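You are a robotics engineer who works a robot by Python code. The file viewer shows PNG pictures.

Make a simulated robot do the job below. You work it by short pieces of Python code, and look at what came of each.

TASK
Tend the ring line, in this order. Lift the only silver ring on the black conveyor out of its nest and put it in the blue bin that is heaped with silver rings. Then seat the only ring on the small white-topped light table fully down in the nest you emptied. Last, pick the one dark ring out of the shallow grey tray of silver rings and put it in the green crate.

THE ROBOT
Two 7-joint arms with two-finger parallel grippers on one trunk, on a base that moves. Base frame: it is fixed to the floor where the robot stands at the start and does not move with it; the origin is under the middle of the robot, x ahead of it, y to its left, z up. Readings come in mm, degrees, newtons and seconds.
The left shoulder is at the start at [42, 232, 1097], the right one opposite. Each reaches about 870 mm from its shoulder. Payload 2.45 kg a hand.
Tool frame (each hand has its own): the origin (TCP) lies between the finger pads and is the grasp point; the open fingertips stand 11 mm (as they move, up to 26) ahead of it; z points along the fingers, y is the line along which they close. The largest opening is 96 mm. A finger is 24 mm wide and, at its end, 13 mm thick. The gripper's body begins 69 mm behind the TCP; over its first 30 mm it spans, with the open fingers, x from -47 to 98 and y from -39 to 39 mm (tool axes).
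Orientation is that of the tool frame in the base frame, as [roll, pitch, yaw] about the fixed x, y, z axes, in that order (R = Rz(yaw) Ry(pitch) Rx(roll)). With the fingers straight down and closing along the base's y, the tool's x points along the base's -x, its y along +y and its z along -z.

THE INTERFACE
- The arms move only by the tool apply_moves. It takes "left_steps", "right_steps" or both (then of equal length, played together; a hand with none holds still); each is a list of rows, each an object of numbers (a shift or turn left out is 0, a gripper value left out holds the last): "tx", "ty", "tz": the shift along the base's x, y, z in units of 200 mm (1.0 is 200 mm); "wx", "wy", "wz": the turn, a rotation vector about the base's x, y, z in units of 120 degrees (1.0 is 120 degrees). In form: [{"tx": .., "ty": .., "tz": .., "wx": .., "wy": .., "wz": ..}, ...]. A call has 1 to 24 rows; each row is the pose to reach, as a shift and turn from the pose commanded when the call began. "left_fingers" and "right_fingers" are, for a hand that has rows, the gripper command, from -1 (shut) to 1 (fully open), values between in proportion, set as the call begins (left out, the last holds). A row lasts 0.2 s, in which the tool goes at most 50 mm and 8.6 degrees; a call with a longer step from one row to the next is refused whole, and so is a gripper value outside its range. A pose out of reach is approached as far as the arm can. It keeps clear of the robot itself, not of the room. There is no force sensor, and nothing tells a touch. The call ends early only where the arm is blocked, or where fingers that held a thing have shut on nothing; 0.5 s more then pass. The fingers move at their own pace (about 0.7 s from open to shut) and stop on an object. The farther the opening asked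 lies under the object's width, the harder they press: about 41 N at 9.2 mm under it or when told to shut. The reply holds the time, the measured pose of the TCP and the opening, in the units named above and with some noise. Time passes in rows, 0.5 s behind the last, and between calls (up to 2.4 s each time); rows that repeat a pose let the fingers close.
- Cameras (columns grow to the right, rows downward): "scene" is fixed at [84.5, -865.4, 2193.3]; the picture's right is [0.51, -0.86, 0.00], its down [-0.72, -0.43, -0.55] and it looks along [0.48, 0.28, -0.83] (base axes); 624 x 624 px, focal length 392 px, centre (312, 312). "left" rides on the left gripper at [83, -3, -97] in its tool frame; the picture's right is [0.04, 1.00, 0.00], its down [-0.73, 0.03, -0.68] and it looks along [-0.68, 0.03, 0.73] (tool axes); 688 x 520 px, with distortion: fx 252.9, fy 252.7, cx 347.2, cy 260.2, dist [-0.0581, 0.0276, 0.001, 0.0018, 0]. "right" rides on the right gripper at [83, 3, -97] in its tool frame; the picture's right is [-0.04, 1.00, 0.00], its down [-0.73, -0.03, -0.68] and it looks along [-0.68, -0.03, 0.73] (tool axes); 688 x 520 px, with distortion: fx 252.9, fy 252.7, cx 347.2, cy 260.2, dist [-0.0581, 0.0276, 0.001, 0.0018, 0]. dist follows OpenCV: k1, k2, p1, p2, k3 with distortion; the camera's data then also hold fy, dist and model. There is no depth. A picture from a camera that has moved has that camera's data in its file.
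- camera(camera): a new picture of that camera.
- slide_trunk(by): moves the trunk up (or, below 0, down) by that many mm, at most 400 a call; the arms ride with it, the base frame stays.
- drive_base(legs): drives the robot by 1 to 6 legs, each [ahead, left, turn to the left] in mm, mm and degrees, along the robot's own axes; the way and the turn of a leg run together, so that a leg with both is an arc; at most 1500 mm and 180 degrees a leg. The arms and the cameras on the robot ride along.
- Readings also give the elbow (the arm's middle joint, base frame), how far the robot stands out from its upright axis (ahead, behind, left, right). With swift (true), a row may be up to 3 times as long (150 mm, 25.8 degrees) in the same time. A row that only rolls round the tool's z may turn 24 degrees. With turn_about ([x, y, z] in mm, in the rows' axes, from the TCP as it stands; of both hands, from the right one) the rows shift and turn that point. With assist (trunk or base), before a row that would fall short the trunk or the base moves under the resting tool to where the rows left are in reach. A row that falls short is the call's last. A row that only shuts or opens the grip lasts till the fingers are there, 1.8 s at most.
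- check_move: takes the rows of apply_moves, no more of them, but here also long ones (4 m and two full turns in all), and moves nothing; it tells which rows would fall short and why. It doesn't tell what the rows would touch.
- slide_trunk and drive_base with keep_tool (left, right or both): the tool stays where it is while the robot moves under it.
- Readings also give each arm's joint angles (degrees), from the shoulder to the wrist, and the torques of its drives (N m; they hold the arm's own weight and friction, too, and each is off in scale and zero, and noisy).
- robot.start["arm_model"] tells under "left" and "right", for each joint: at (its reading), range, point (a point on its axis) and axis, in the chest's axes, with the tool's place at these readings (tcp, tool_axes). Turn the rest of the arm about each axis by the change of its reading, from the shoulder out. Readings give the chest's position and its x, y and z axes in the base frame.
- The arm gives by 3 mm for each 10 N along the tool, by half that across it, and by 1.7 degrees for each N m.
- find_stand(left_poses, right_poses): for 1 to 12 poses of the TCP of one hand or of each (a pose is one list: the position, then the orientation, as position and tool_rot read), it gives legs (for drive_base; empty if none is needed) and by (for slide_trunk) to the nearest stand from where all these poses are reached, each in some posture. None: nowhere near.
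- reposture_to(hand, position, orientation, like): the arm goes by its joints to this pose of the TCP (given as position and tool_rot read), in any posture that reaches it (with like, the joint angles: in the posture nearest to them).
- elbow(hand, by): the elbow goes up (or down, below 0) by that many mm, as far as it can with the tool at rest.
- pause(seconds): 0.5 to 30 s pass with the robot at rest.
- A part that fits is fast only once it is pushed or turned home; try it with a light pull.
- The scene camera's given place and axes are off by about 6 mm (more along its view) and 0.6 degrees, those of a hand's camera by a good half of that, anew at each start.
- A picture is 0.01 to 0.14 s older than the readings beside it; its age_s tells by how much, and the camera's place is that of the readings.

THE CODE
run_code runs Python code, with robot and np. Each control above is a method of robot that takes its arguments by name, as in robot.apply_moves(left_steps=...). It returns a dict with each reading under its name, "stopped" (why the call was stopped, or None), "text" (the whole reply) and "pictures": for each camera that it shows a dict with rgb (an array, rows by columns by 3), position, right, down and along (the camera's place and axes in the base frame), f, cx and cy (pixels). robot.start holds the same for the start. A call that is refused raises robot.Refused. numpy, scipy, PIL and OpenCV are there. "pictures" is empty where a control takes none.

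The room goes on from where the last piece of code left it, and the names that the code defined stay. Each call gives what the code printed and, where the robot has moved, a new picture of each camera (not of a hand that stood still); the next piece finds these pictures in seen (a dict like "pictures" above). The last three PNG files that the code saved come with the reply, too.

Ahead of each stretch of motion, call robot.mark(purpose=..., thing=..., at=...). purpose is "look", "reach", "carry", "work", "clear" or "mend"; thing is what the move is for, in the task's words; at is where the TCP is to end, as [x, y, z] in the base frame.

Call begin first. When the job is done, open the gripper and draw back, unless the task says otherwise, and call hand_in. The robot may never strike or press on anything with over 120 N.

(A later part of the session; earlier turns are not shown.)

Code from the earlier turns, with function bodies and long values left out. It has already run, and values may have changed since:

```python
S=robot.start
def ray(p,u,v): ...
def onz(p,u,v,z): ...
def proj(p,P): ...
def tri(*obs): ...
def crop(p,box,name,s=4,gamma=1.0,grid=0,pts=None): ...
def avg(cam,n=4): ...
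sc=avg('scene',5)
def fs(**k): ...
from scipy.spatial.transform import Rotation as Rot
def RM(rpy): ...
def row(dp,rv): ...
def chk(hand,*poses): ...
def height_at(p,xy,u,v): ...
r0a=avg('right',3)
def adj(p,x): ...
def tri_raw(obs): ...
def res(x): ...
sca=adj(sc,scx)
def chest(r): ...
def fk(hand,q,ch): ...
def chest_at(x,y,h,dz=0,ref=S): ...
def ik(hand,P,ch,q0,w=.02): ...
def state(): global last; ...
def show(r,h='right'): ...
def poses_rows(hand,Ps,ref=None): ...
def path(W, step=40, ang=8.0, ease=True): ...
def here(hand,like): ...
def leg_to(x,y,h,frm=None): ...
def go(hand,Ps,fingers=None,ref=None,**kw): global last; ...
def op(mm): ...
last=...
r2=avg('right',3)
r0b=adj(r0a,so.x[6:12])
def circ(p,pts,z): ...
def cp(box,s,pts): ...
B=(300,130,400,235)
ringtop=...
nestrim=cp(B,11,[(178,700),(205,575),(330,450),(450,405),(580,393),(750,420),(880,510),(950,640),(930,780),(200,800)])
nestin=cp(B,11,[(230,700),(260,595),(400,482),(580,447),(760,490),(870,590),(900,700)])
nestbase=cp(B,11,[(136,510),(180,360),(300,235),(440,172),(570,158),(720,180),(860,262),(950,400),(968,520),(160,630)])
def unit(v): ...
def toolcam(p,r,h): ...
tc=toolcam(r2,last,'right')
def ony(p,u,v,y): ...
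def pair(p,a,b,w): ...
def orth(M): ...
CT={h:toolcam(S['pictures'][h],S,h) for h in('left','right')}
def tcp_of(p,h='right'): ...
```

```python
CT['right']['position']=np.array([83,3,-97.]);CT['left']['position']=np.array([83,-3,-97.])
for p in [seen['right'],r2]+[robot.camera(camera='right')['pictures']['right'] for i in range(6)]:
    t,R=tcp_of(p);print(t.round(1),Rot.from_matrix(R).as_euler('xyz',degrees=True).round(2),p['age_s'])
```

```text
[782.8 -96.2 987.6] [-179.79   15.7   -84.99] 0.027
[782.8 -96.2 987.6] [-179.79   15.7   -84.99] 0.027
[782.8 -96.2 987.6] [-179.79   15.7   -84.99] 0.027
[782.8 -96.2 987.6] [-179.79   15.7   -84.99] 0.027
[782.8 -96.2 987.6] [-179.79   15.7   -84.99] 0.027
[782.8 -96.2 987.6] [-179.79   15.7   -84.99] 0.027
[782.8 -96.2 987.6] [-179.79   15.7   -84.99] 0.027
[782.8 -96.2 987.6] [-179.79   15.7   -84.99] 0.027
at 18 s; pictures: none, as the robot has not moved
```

```python
CMD={'right':np.array([783,-95.2,989,180,15.8,-85.])}
def mv(hand,W,fingers=None,step=40,ang=8,hold=0,check=False,ease=True,**kw):
    global last
    c=CMD[hand];Ps=list(path([c]+[list(w) for w in W],step,ang,ease));Ps+=[Ps[-1]]*hold
    ref={hand+'_position':c[:3],hand+'_tool_rot':c[3:]}
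    if check:
        print(len(Ps),robot.check_move(**{hand+'_steps':poses_rows(hand,Ps,ref)})['text']);return
    go(hand,Ps,fingers,ref,**kw);CMD[hand]=np.array(Ps[-1])
    if last['stopped'] or np.linalg.norm(np.array(last[hand+'_position'])-Ps[-1][:3])>6: print(last['text'][:400])
def grip(hand,f):
    global last
    last=robot.apply_moves(**{hand+'_steps':[{}],hand+'_fingers':f});show(last,hand)
E1=[180,15,-83];R1=RM(E1)
G1=np.array([775.6,-24.3,884.])-R1.apply([3,1,18]);print(G1)
pre=G1-R1.apply([0,0,24])
mv('right',[[*pre,*E1]],op(68),step=25)
r3=robot.camera(camera='right')['pictures']['right'];print(tcp_of(r3)[0],pre)
def ringpts(c,r,z,n=48): a=np.linspace(0,2*np.pi,n,endpoint=False);return np.c_[c[0]+r*np.cos(a),c[1]+r*np.sin(a),np.full(n,z)]
crop(r3,(230,100,490,320),'a.png',4.5,.7,20,proj(r3,np.r_[ringpts((775.6,-24.3),27.2,889),ringpts((775.2,-24.3),35,873)]))
```

```text
[776.80715384 -25.92597002 902.16312201]
stopped None t 19.6 | pos [778.3, -33.9, 926.7] [-180.0, 15.2, -83.0] open 68.1 | q [109.3, 51.3, -112.8, 46.2, -65.1, 75.4, 136.5] elbow [577.5, -332.9, 1141.2] | base [22.7, -356.5, 62.2] chest [33.7, -329.9, 1098.9]
[778.70714506 -33.61496482 927.00955993] [777.56416441 -32.09132635 925.34534184]
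at 20 s; pictures: scene, right, a.png
```

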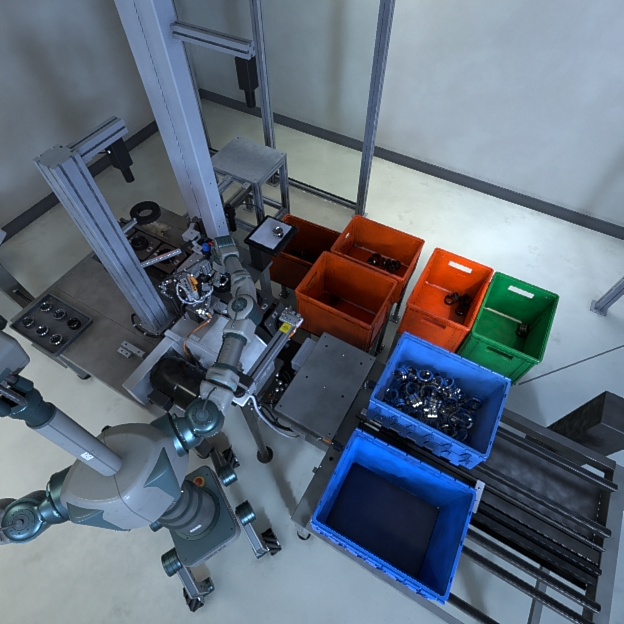

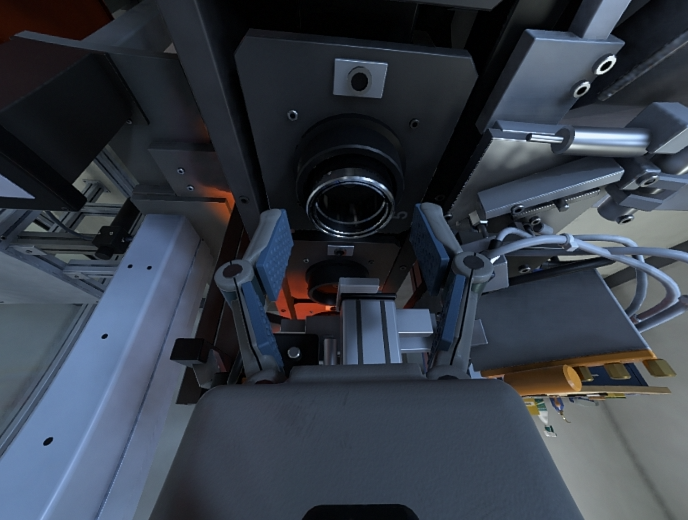

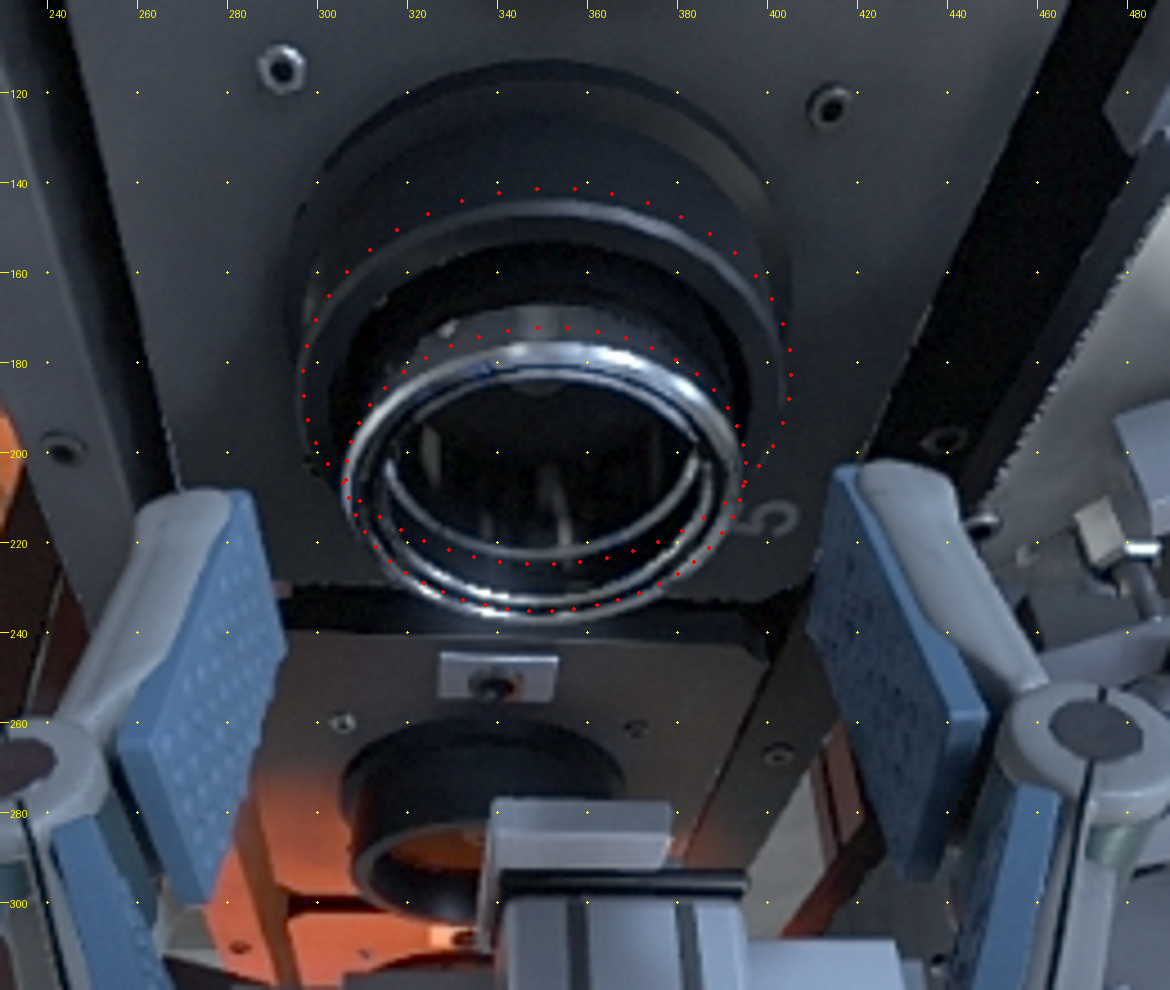

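```python
B=(230,100,490,320)
rt3=cp(B,4.5,[(342,490),(365,420),(440,362),(545,341),(650,358),(715,410),(742,478),(715,555),(640,605),(540,623),(440,603),(370,555)])
nr3=cp(B,4.5,[(296,380),(325,298),(420,222),(545,198),(660,220),(750,285),(788,380),(770,450),(310,460)])
for z in (887,889,891,893): print(z,circ(r3,rt3,z),circ(r2,ringtop,z))
for z in (871,873,875,877): print(z,circ(r3,nr3,z),circ(r2,nestrim,z))
print(tri((r3,359,78),(r2,354.3,126)),tri((r3,292.3,115),(r2,313.2,146.5)),tri((r3,414,123.5),(r2,391,149)))
print('plate',tri((r3,379,284),(r2,371,254),(r0a,403.5,318.5)))
crop(r3,(420,190,600,350),'a.png',6,.7,20)
```

```text
887 (array([775.5, -19.7]), np.float64(56.5), 0.23) (array([775.4, -22.2]), np.float64(55.1), 0.31)
889 (array([775.7, -21.8]), np.float64(55.5), 0.23) (array([775.6, -24.3]), np.float64(54.4), 0.3)
891 (array([775.9, -23.9]), np.float64(54.5), 0.22) (array([775.7, -26.4]), np.float64(53.8), 0.3)
893 (array([776.2, -26.1]), np.float64(53.5), 0.22) (array([775.9, -28.5]), np.float64(53.2), 0.3)
871 (array([775.8, -20.5]), np.float64(72.5), 0.15) (array([775. , -22.5]), np.float64(70.6), 0.23)
873 (array([776. , -22.3]), np.float64(71.3), 0.15) (array([775.2, -24.4]), np.float64(69.8), 0.23)
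875 (array([776.2, -24.2]), np.float64(70.2), 0.15) (array([775.3, -26.3]), np.float64(69.1), 0.23)
877 (array([776.4, -26. ]), np.float64(69.1), 0.15) (array([775.5, -28.2]), np.float64(68.3), 0.22)
(array([775.4, -79.4, 845.9]), [0.4, 0.4]) (array([812.8, -56.1, 843.9]), [0.8, 0.8]) (array([737.4, -54.9, 841.2]), [0.2, 0.2])
plate (array([754.7,   4. , 924.9]), [1.4, 0.5, 0.8])
at 20 s; pictures: a.png
```

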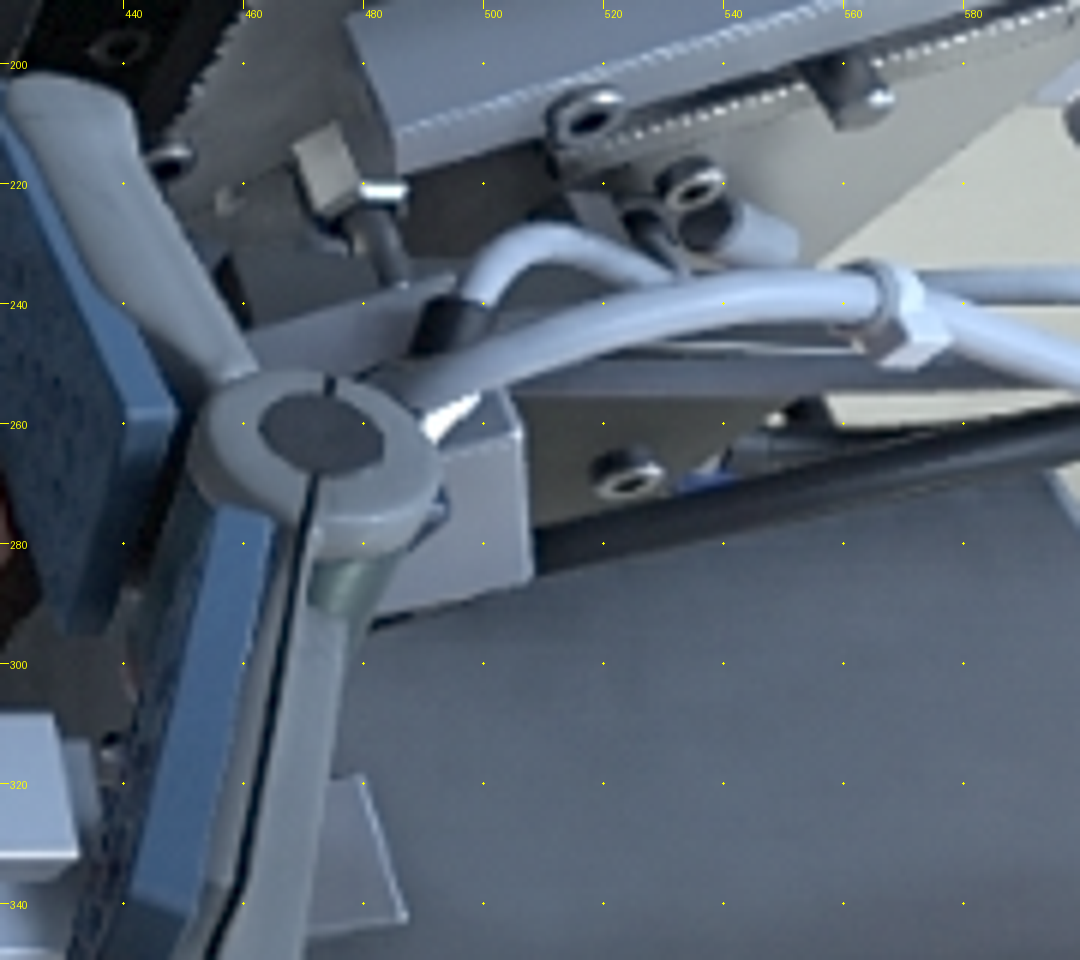

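```python
G1c=np.array([776.2,-23.6,901.6])
mv('right',[[*G1c,*E1]],op(64),step=12)
r4=robot.camera(camera='right')['pictures']['right']
if not last['stopped']:
    grip('right',-1)
r5=robot.camera(camera='right')['pictures']['right'];print(tcp_of(r4)[0],tcp_of(r5)[0]);g1state=last
crop(r4,(230,100,490,320),'a.png',4.5,.7,20)
crop(r5,(230,100,490,320),'b.png',4.5,.7,20)
```

```text
stopped None t 20.5 | pos [775.3, -23.9, 903.7] [179.9, 15.2, -83.0] open 64.0 | q [106.4, 49.8, -112.3, 44.7, -64.5, 73.4, 136.0] elbow [574.6, -324.8, 1128.1] | base [22.7, -356.6, 62.2] chest [35.0, -329.7, 1097.7]
stopped None t 21.9 | pos [775.8, -24.3, 903.6] [-179.9, 15.2, -82.9] open 53.3 | q [106.5, 50.0, -112.4, 45.0, -64.7, 73.2, 136.2] elbow [575.7, -323.8, 1128.3] | base [22.7, -356.6, 62.2] chest [35.0, -329.9, 1097.7]
[776.9370806  -24.70841375 904.03714283] [776.72281319 -25.89712913 903.80186558]
at 22 s; pictures: scene, right, a.png, b.png
```

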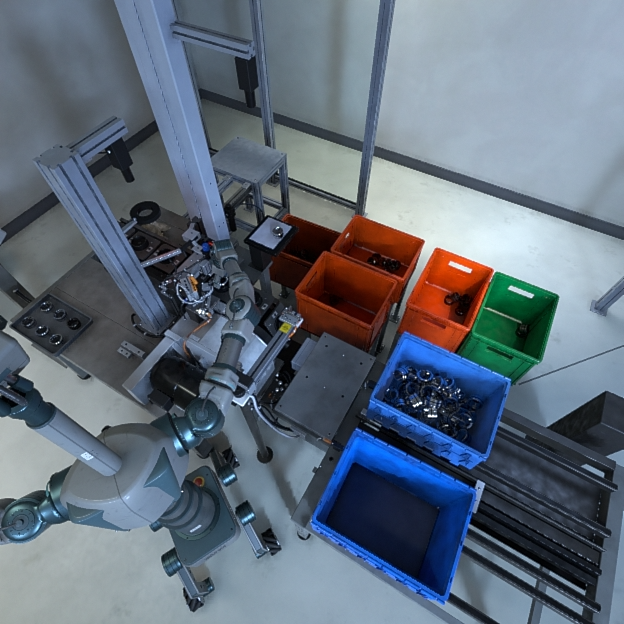

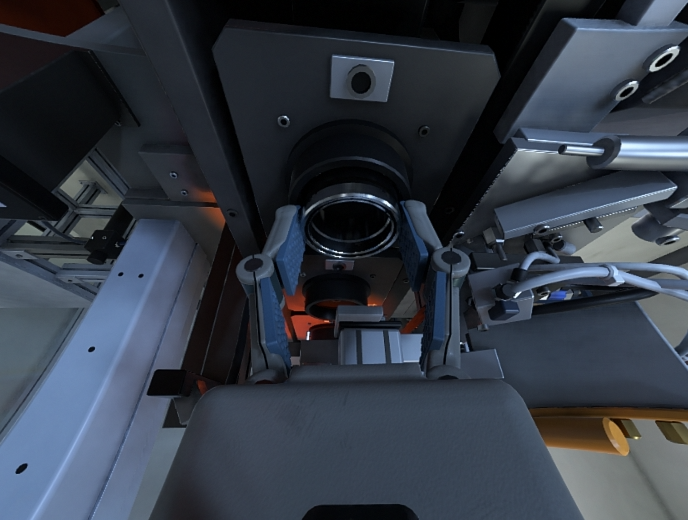

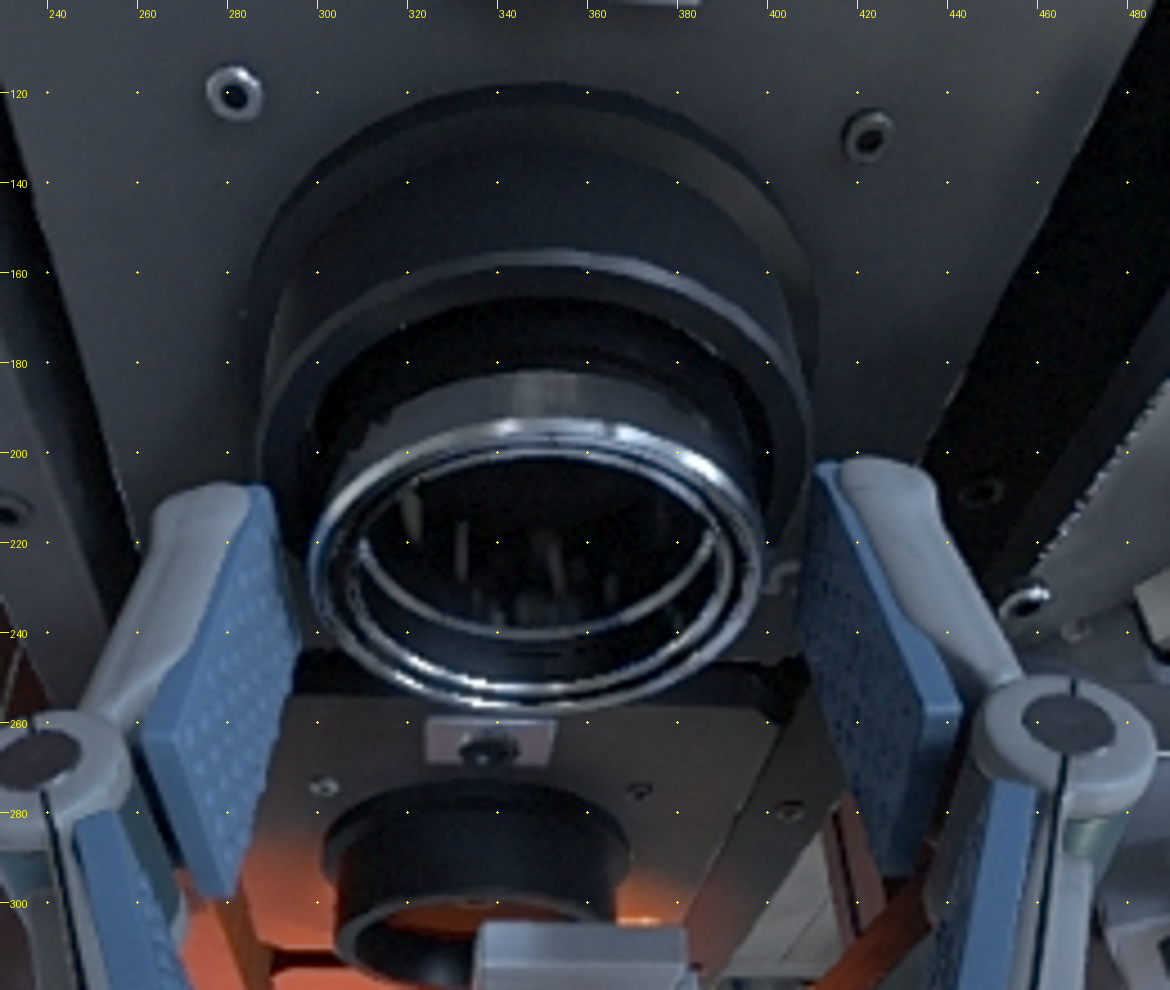

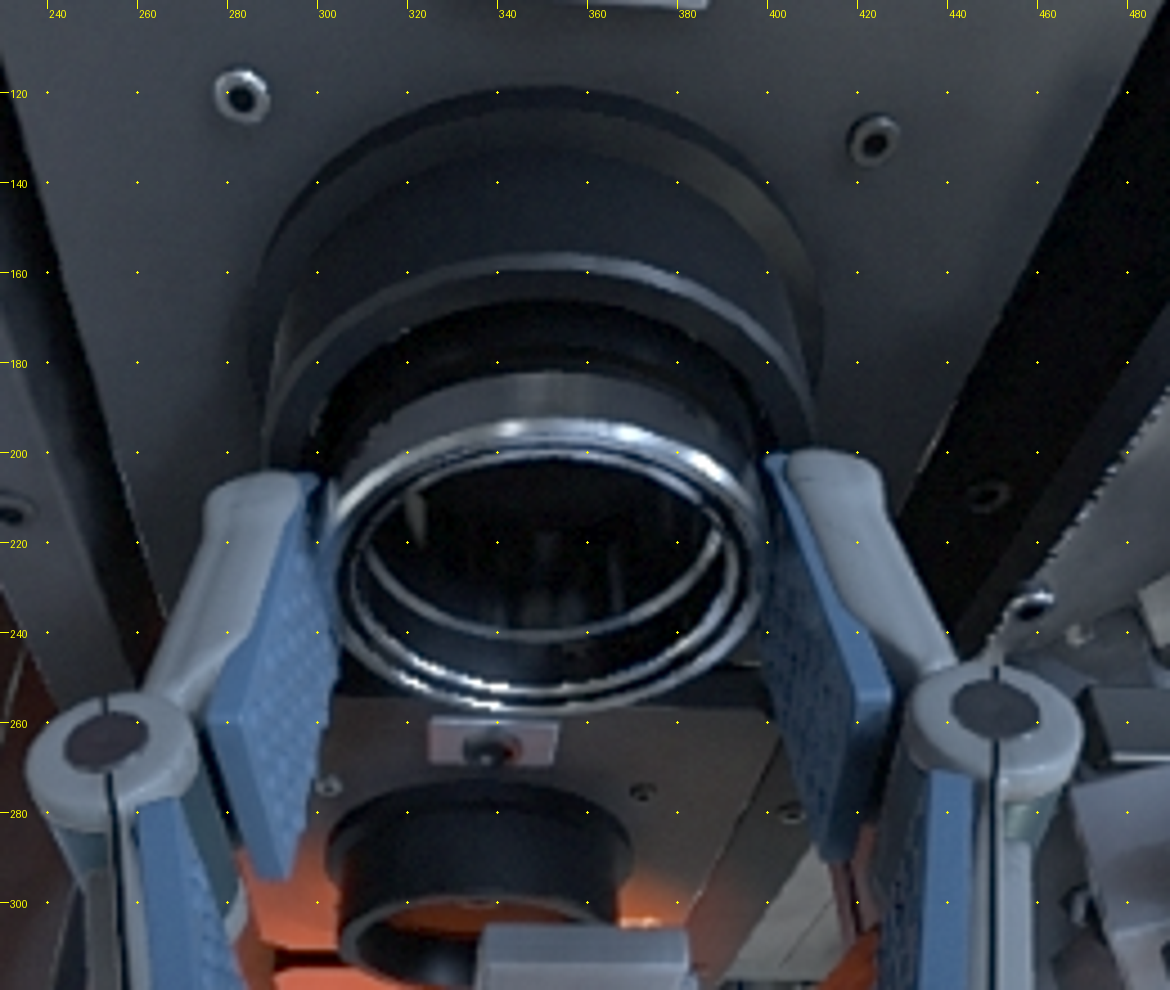

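```python
robot.mark(purpose='carry',thing='silver ring from the conveyor to the heaped blue bin',at=[720,-920,860])
mv('right',[[*(G1c+[0,0,19]),*E1]],step=8)
r6=robot.camera(camera='right')['pictures']['right'];print(tcp_of(r6)[0],last['right_joint torques'],g1state['right_joint torques'])
crop(r6,(230,70,490,300),'a.png',4.5,.6,20)
```

```text
stopped None t 23.3 | pos [776.7, -24.5, 922.0] [-179.8, 15.1, -82.9] open 53.3 | q [108.3, 50.0, -112.2, 44.9, -65.1, 75.0, 136.5] elbow [578.0, -328.4, 1136.4] | base [22.7, -356.5, 62.2] chest [35.2, -329.8, 1097.7]
[775.63173694 -26.05574688 921.53313557] [21.54, -1.14, 5.42, -2.49, 0.12, -0.31, 0.27] [21.84, 0.01, 5.03, -2.11, 0.09, -0.53, 0.31]
at 23 s; pictures: scene, right, a.png
```

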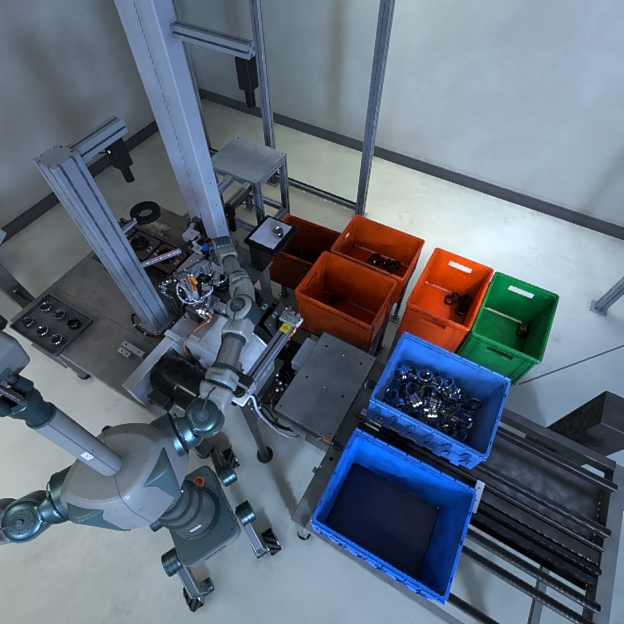

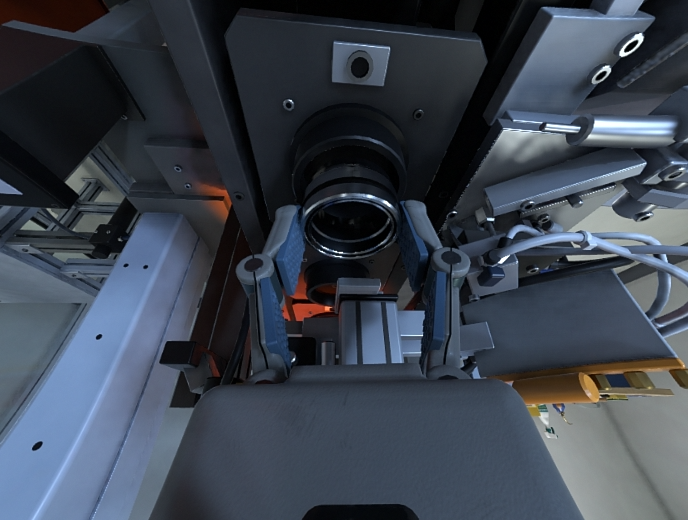

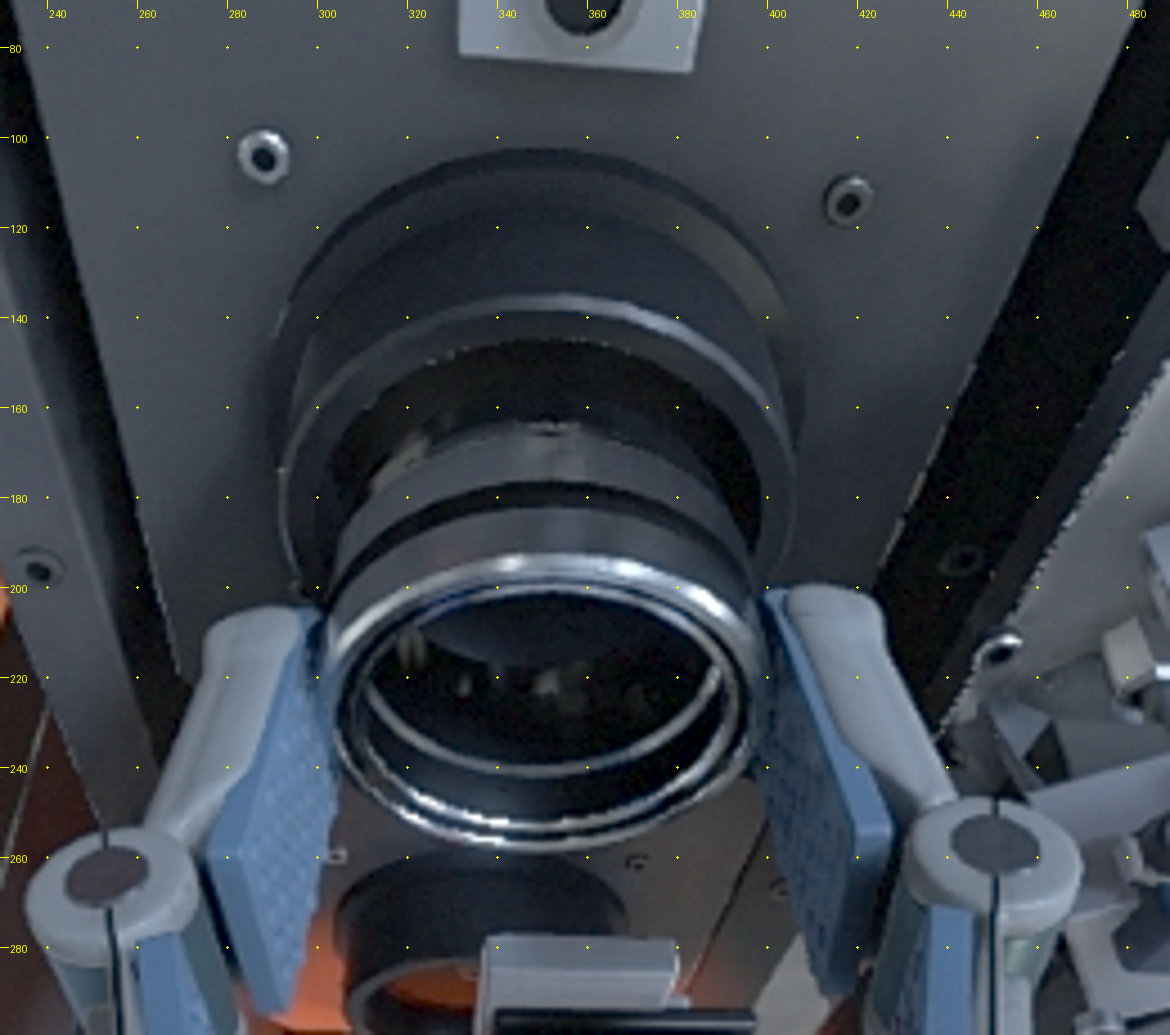

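```python
B=(230,70,490,300)
rt6=cp(B,4.5,[(350,630),(430,576),(550,553),(660,572),(735,630),(740,775),(660,828),(540,851),(430,830),(355,775)])
nr6=cp(B,4.5,[(277,490),(310,395),(410,320),(550,292),(670,316),(760,385),(798,480),(780,560),(295,580)])
for z in (906,908,910): print(z,circ(r6,rt6,z))
for z in (872,874,876): print(z,circ(r6,nr6,z))
c=circ(r6,rt6,908)[0]
for v in (192.5,182,176,163.5): print(v,ony(r6,351,v,c[1]-27.2))
print('blue rim',[onz(sca,u,v,927).round() for u,v in [(404.5,331),(511,379),(487,459),(369,400)]])
print('blue2 rim',[onz(sca,u,v,927).round() for u,v in [(356,428),(476,490),(445,603),(310,522)]])
for z in (620,650,680): print('blue2 floor',z,[onz(sca,u,v,z).round() for u,v in [(354,462),(439,508),(417,577),(326,524)]])
for z in (700,750,800): print('heap',z,[onz(sca,u,v,z).round() for u,v in [(400,372),(390,393),(415,398),(432,405),(425,374),(473,402),(462,435)]])
crop(sc,(375,350,495,450),'a.png',9,.8,10)
```

```text
906 (array([773.5, -22.5]), np.float64(55.2), 0.59)
908 (array([773.8, -25. ]), np.float64(54.0), 0.58)
910 (array([774. , -27.5]), np.float64(52.7), 0.57)
872 (array([774.4, -22.9]), np.float64(71.2), 0.24)
874 (array([774.6, -24.6]), np.float64(70.0), 0.24)
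876 (array([774.8, -26.4]), np.float64(68.9), 0.23)
192.5 [776.3 -52.2 907.9]
182 [776.2 -52.2 900.9]
176 [776.1 -52.2 896.7]
163.5 [776.  -52.2 887.3]
blue rim [array([ 911., -793.,  927.]), array([  919., -1190.,   927.]), array([  612., -1195.,   927.]), array([ 599., -795.,  927.])]
blue2 rim [array([ 492., -800.,  927.]), array([  508., -1193.,   927.]), array([  201., -1206.,   927.]), array([ 185., -808.,  927.])]
blue2 floor 620 [array([ 470., -837.,  620.]), array([  483., -1175.,   620.]), array([  249., -1184.,   620.]), array([ 232., -846.,  620.])]
blue2 floor 650 [array([ 463., -837.,  650.]), array([  476., -1169.,   650.]), array([  246., -1178.,   650.]), array([ 229., -847.,  650.])]
blue2 floor 680 [array([ 455., -838.,  680.]), array([  468., -1163.,   680.]), array([  243., -1172.,   680.]), array([ 226., -847.,  680.])]
heap 700 [array([ 867., -841.,  700.]), array([ 761., -843.,  700.]), array([ 792., -938.,  700.]), array([  799., -1007.,   700.]), array([ 911., -934.,  700.]), array([  893., -1143.,   700.]), array([  745., -1147.,   700.])]
heap 750 [array([ 840., -842.,  750.]), array([ 738., -843.,  750.]), array([ 768., -935.,  750.]), array([  775., -1002.,   750.]), array([ 883., -932.,  750.]), array([  866., -1134.,   750.]), array([  723., -1138.,   750.])]
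heap 800 [array([ 814., -843.,  800.]), array([ 716., -844.,  800.]), array([ 745., -933.,  800.]), array([ 751., -997.,  800.]), array([ 855., -929.,  800.]), array([  839., -1124.,   800.]), array([  701., -1128.,   800.])]
at 23 s; pictures: a.png
```

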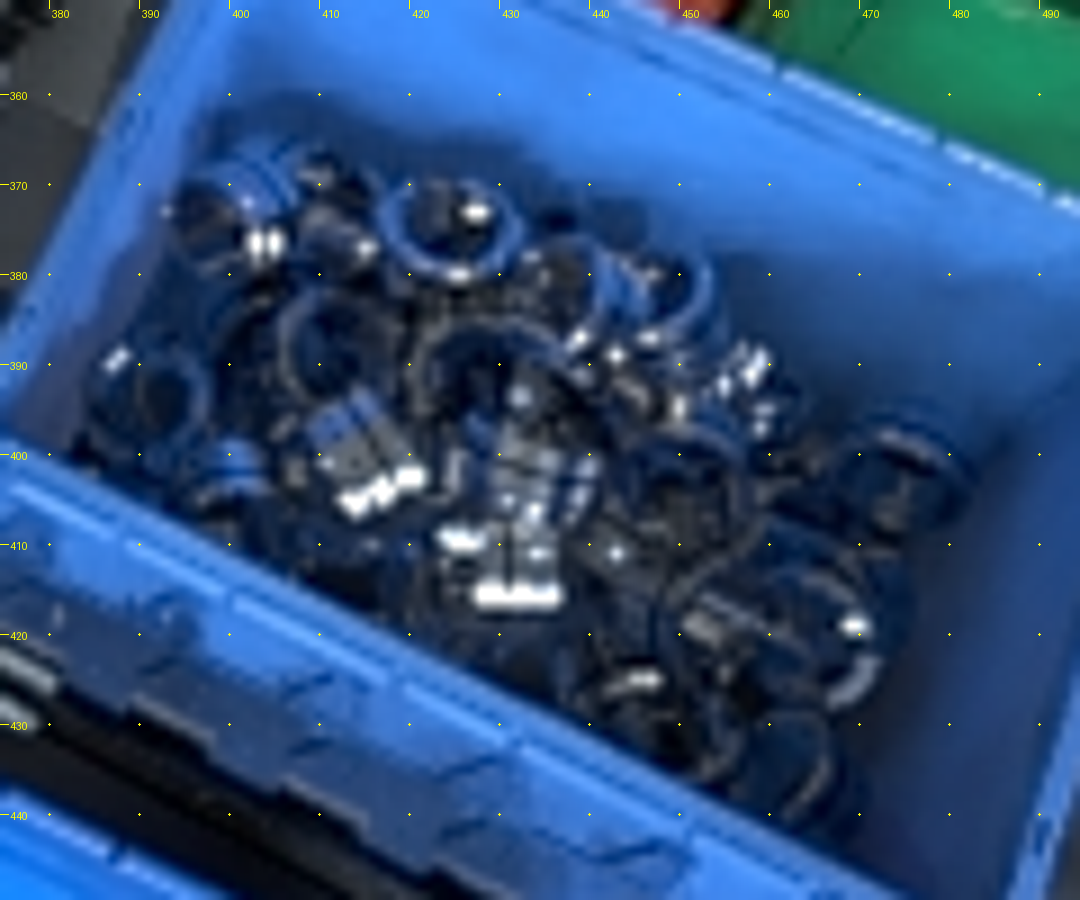

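```python
for v in (254,241,217.5): print(v,ony(r6,349,v,c[1]+22))
W=[[776.2,-25,928,180,15,-83],[778,-60,965,180,15,-84],[790,-200,1020,180,15,-100],[800,-420,1040,180,15,-125],[760,-680,1030,180,18,-160],[715,-880,1010,180,22,-195]]
Ps=path([CMD['right']]+W,48,8.3);print(len(Ps))
q=np.array(last['right_joint angles'])
for P in list(Ps[::3])+[Ps[-1],[715,-900,900,180,22,-200],[715,-900,830,180,22,-200]]: q,e=ik('right',P,chest(last),q);print(np.round(P),q.round(),round(e,1),fk('right',q,chest(last))[2][3].round())
print(chk('right',*W,[715,-900,900,180,22,-200],[715,-900,830,180,22,-200]))
crop(r6,(285,125,415,265),'a.png',8,.45,10)
```

```text
254 [772.7  -3.  908.3]
241 [772.6  -3.  898.5]
217.5 [772.4  -3.  878.8]
20
[777. -36. 945. 180.  15. -83.] [ 111.   51. -112.   46.  -66.   78.  137.] 0.0 [ 578. -333. 1145.]
[ 787. -160. 1011.  180.   15.  -95.] [ 126.   71. -112.   67.  -77.   86.  152.] 0.0 [ 588. -459. 1155.]
[ 796. -299. 1033.  180.   15. -111.] [ 134.   89. -104.   79.  -90.   99.  163.] 0.0 [ 568. -556. 1111.]
[ 800. -441. 1040.  180.   15. -128.] [ 136.  103.  -92.   82. -102.  110.  166.] 0.0 [ 536. -615. 1065.]
[ 780. -581. 1035.  180.   16. -146.] [ 130.  115.  -76.   83. -110.  115.  167.] 0.0 [ 488. -667. 1036.]
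[ 752. -719. 1027.  180.   19. -166.] [ 125.  124.  -64.   78. -119.  114.  167.] 0.0 [ 442. -703. 1025.]
[ 721. -855. 1013.  180.   21. -190.] [ 119.  130.  -56.   67. -128.  106.  171.] 0.0 [ 406. -726. 1032.]
[ 715. -880. 1010.  180.   22. -195.] [ 118.  131.  -54.   64. -130.  104.  172.] 0.0 [ 403. -728. 1035.]
[ 715 -900  900  180   22 -200] [ 132.  135.  -66.   63. -138.   94.  172.] 0.0 [ 393. -714.  974.]
[ 715 -900  830  180   22 -200] [ 138.  138.  -72.   61. -139.   87.  170.] 0.0 [ 385. -703.  943.]
every row is in reach
at 23 s; pictures: scene, a.png
```

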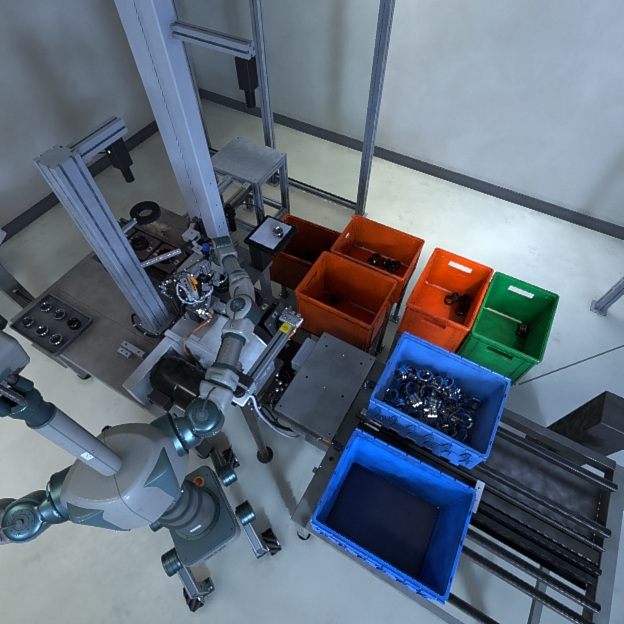

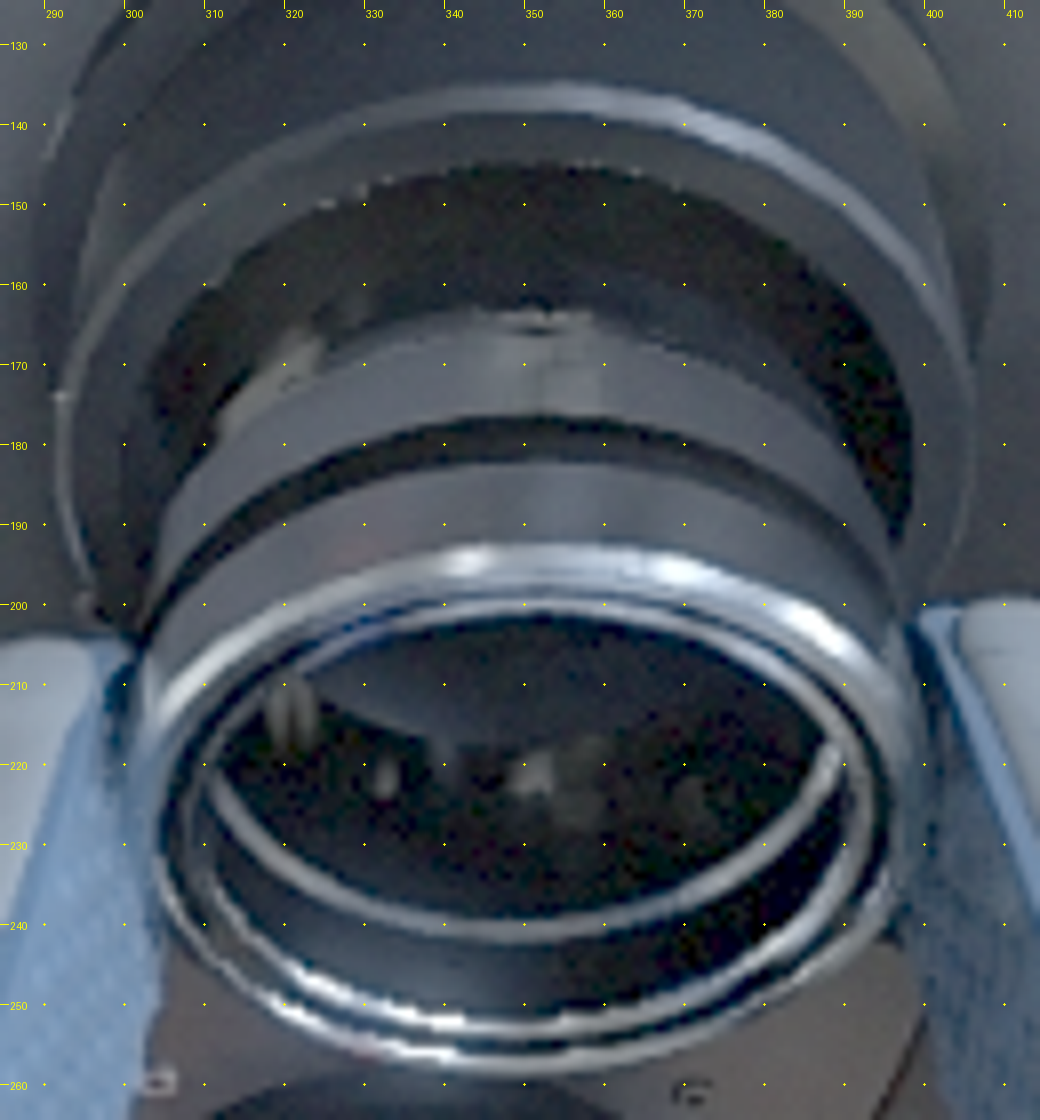

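```python
def E(yaw,lean,az):
    a=np.radians(az);R=Rot.from_rotvec(np.radians(lean)*np.array([np.sin(a),-np.cos(a),0]))*RM([180,0,yaw])
    e=R.as_euler('xyz',degrees=True);l=np.array([180,0,yaw]);return list(l+(e-l+180)%360-180)
EB=E(-100,15,-45);print(EB,RM(EB).apply([0,0,1]))
W=[[776.2,-27,928,*E1],[778,-65,965,*E1],[790,-230,1025,180,10,-87],[780,-560,1030,*E(-94,5,0)],[715,-895,985,*EB]]
Ps=path([CMD['right']]+W,48,8.3)
Ps=np.vstack([[776.2,-27,928,*E1],path([[776.2,-27,928,*E1]]+W[1:],48,8.3)]);print(len(Ps))
q=np.array(last['right_joint angles'])
for P in list(Ps[::3])+[Ps[-1],[735,-915,830,*EB]]: q,e=ik('right',P,chest(last),q);print(np.round(P),q.round(),round(e,1),fk('right',q,chest(last))[2][3].round())
print(chk('right',*Ps,[735,-915,830,*EB]))
```

```text
[np.float64(192.37960539631274), np.float64(-8.537257632140921), np.float64(-100.9276022659997)] [ 0.1830127  -0.1830127  -0.96592583]
21
[776. -27. 928. 180.  15. -83.] [ 108.   49. -112.   43.  -65.   76.  136.] 0.0 [ 576. -322. 1136.]
[ 783. -126.  998.  180.   14.  -84.] [ 122.   64. -113.   60.  -72.   85.  140.] 0.0 [ 588. -420. 1161.]
[ 790. -263. 1026.  180.    9.  -88.] [ 132.   81. -110.   71.  -84.  100.  141.] 0.0 [ 580. -515. 1137.]
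[ 787. -405. 1029.  182.    5.  -91.] [136.  96. -99.  79. -99. 114. 134.] 0.0 [ 553. -589. 1086.]
[ 7.81e+02 -5.47e+02  1.03e+03  1.85e+02  1.00e+00 -9.40e+01] [ 109.  109.  -71.   80. -103.  115.  122.] 0.0 [ 505. -657. 1085.]
[ 765. -687. 1022.  187.   -3.  -97.] [ 105.  120.  -67.   74. -110.  112.  106.] 0.0 [ 456. -701. 1085.]
[ 734. -823. 1000.  191.   -7.  -99.] [ 103.  129.  -67.   64. -115.  103.   90.] 0.0 [ 412. -729. 1085.]
[ 715. -895.  985.  192.   -9. -101.] [ 102.  131.  -67.   55. -117.   96.   80.] 0.0 [ 400. -736. 1087.]
[ 735. -915.  830.  192.   -9. -101.] [ 119.  128.  -86.   41. -121.   79.   74.] 0.0 [ 424. -714. 1024.]
every row is in reach
at 23 s; pictures: scene
```

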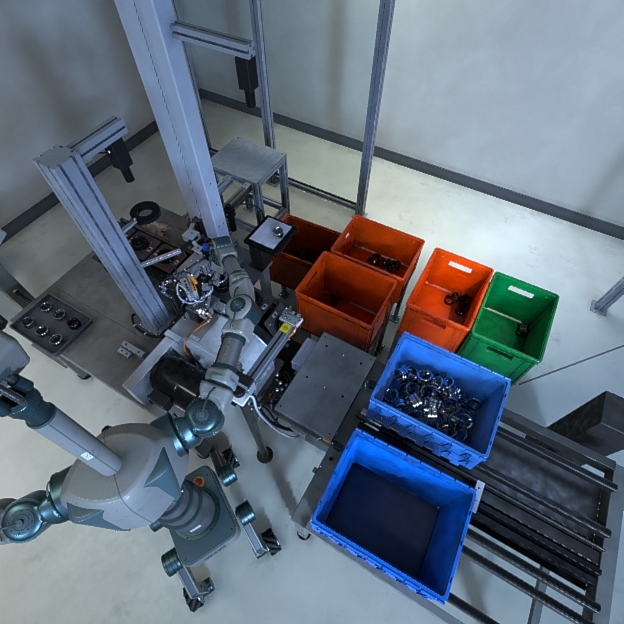

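```python
def run(hand,Ps,fingers=None,**kw):
    c=CMD[hand];go(hand,Ps,fingers,{hand+'_position':c[:3],hand+'_tool_rot':c[3:]},**kw);CMD[hand]=np.array(Ps[-1],float)
    if last['stopped'] or np.linalg.norm(np.array(last[hand+'_position'])-Ps[-1][:3])>6: print(last['text'][:400])
run('right',Ps)
r7=robot.camera(camera='right')['pictures']['right']
crop(r7,(150,0,550,330),'a.png',3,.7,20)
```

```text
stopped None t 28.7 | pos [716.0, -897.1, 986.9] [-167.6, -8.5, -100.9] open 53.3 | q [89.5, 133.3, -75.3, 53.2, -99.0, 87.2, 82.1] elbow [388.5, -737.2, 1129.2] | base [22.6, -356.6, 62.2] chest [33.5, -333.5, 1098.8]
at 29 s; pictures: scene, right, a.png
```

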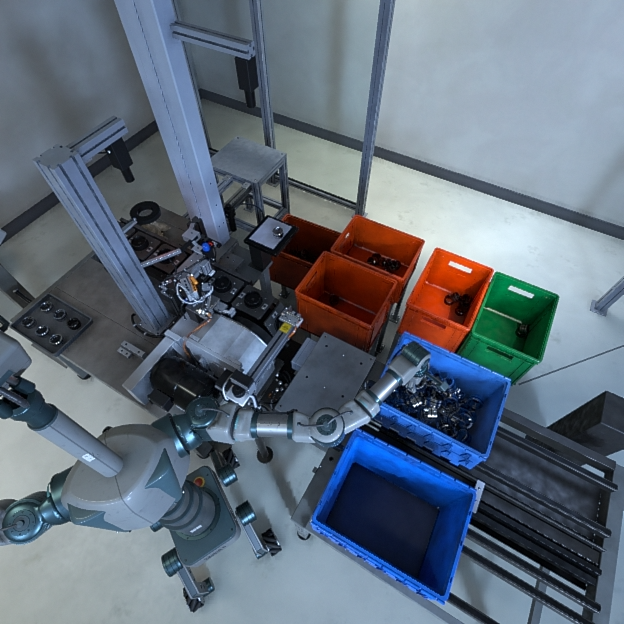

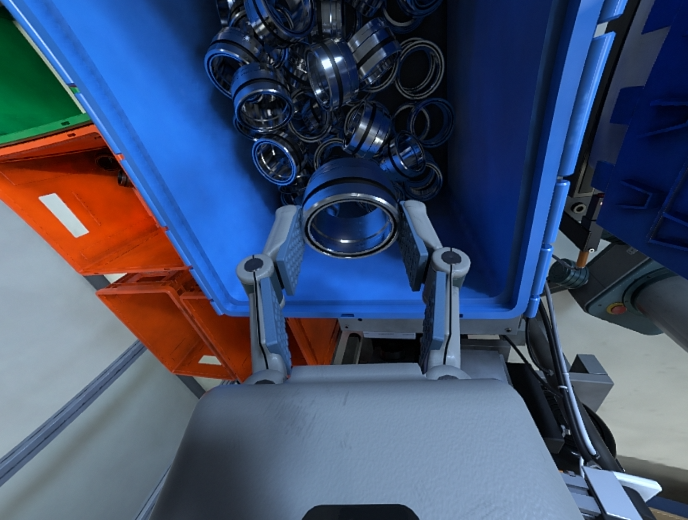

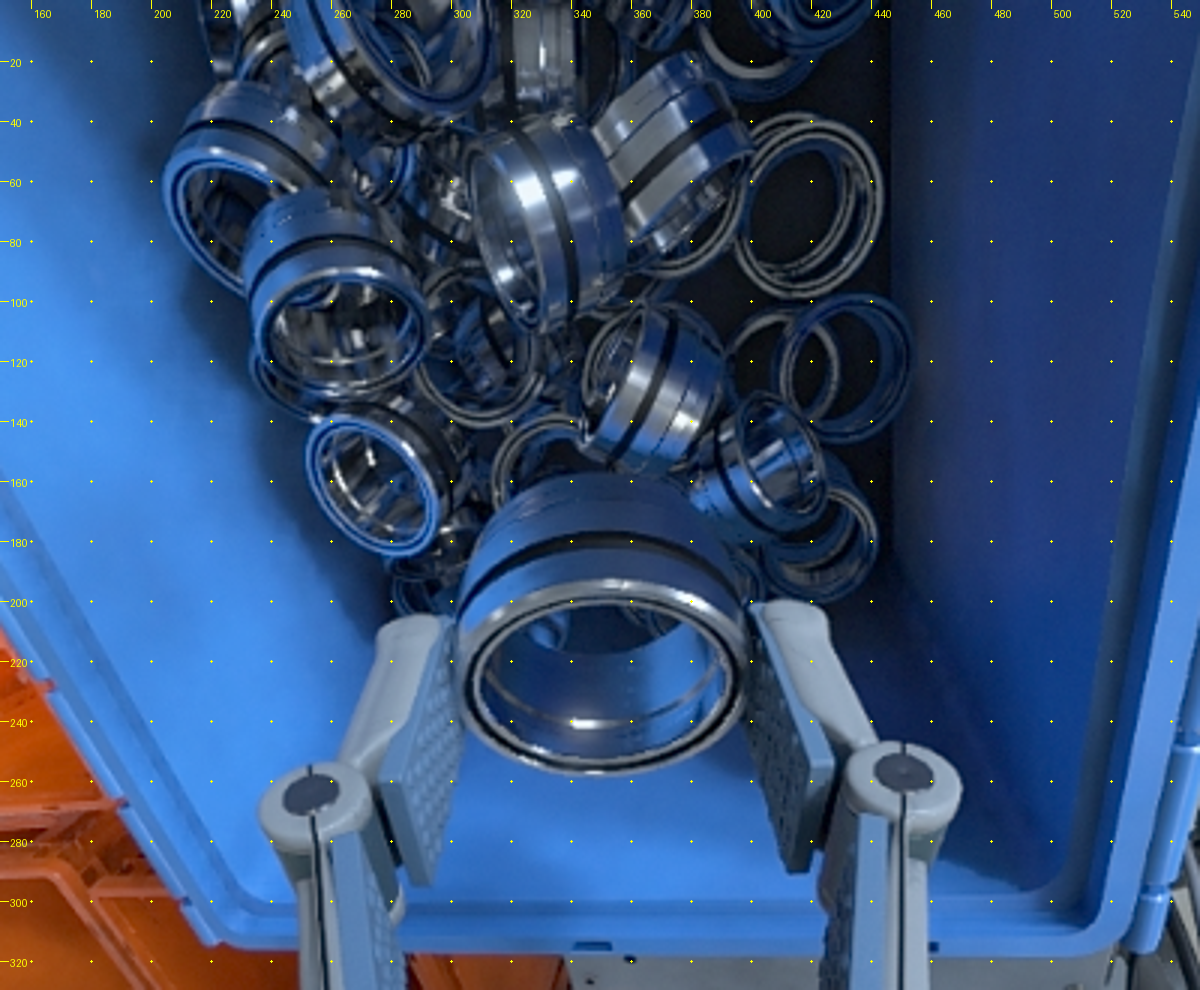

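```python
for a,b in [((424.5,374),(274,162)),((414,398),(368,128)),((433,404),(333,73)),((431,413),(372,55)),((412,388),(335,162)),((440,381),(262,100)),((400,403),(403,152)),((404.5,331),(217,316)),((369,400),(526,316))]:
    print(a,tri((sca,*a),(r7,*b)))
for z in (680,720,760): print(z,onz(r7,420,70,z).round(),onz(r7,420,180,z).round(),onz(r7,446,185,z).round())
for P in ([740,-900,815,*EB],[745,-895,800,*E(-100,20,-45)],[760,-890,790,*E(-100,22,-45)]):
    q,e=ik('right',P,chest(last),last['right_joint angles']);f=fk('right',q,chest(last))[2];print(q.round(),round(e,1),f[3].round(),f[5].round(),chk('right',P))
```

```text
(424.5, 374) (array([ 824.2, -925.1,  847.5]), [3.4, 3.4])
(414, 398) (array([ 725.2, -932.8,  832.4]), [5.2, 5.2])
(433, 404) (array([ 753.6, -993.5,  805.8]), [5.0, 5.0])
(431, 413) (array([ 714.4, -998.4,  812.5]), [5.3, 5.3])
(412, 388) (array([ 767.8, -908.2,  814.8]), [1.1, 1.1])
(440, 381) (array([ 128.9, -876.6, 2106.5]), [4.2, 4.2])
(400, 403) (array([ 698.5, -898. ,  792. ]), [6.5, 6.5])
(404.5, 331) (array([ 904.2, -791.9,  934.4]), [2.4, 2.4])
(369, 400) (array([ 601.4, -794.1,  925.5]), [1.7, 1.7])
680 [ 672. -980.  680.] [ 679. -837.  680.] [ 640. -825.  680.]
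720 [ 673. -978.  720.] [ 679. -849.  720.] [ 644. -838.  720.]
760 [ 673. -976.  760.] [ 679. -861.  760.] [ 648. -851.  760.]
[ 110.  129.  -99.   45. -105.   72.   81.] 0.0 [ 416. -725. 1045.] [ 702. -862. 1015.] every row is in reach
[ 112.  132. -102.   52. -109.   66.   87.] 0.0 [ 400. -732. 1035.] [ 695. -845.  994.] every row is in reach
[ 113.  130. -104.   51. -110.   63.   89.] 0.0 [ 410. -726. 1029.] [ 705. -835.  982.] every row is in reach
at 29 s; pictures: scene
```

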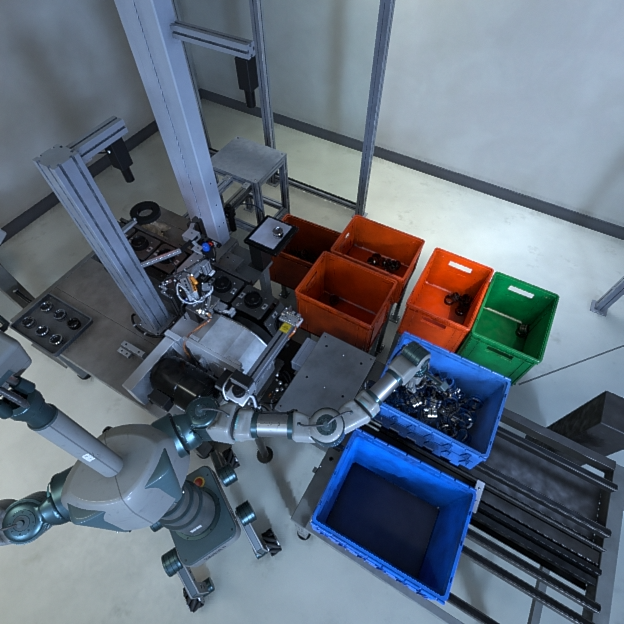

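```python
robot.mark(purpose='carry',thing='silver ring into the heaped blue bin',at=[757,-874,875])
mv('right',[[757,-874,878,*EB]],step=25)
r8=robot.camera(camera='right')['pictures']['right']
crop(r8,(150,0,550,330),'a.png',3,.7,20)
```

```text
stopped None t 30.5 | pos [755.9, -873.7, 881.3] [-167.6, -8.4, -101.0] open 53.3 | q [100.2, 127.2, -91.0, 49.0, -100.5, 76.9, 84.9] elbow [421.5, -720.1, 1083.9] | base [22.7, -356.5, 62.2] chest [33.8, -333.4, 1098.8]
at 31 s; pictures: scene, right, a.png
```

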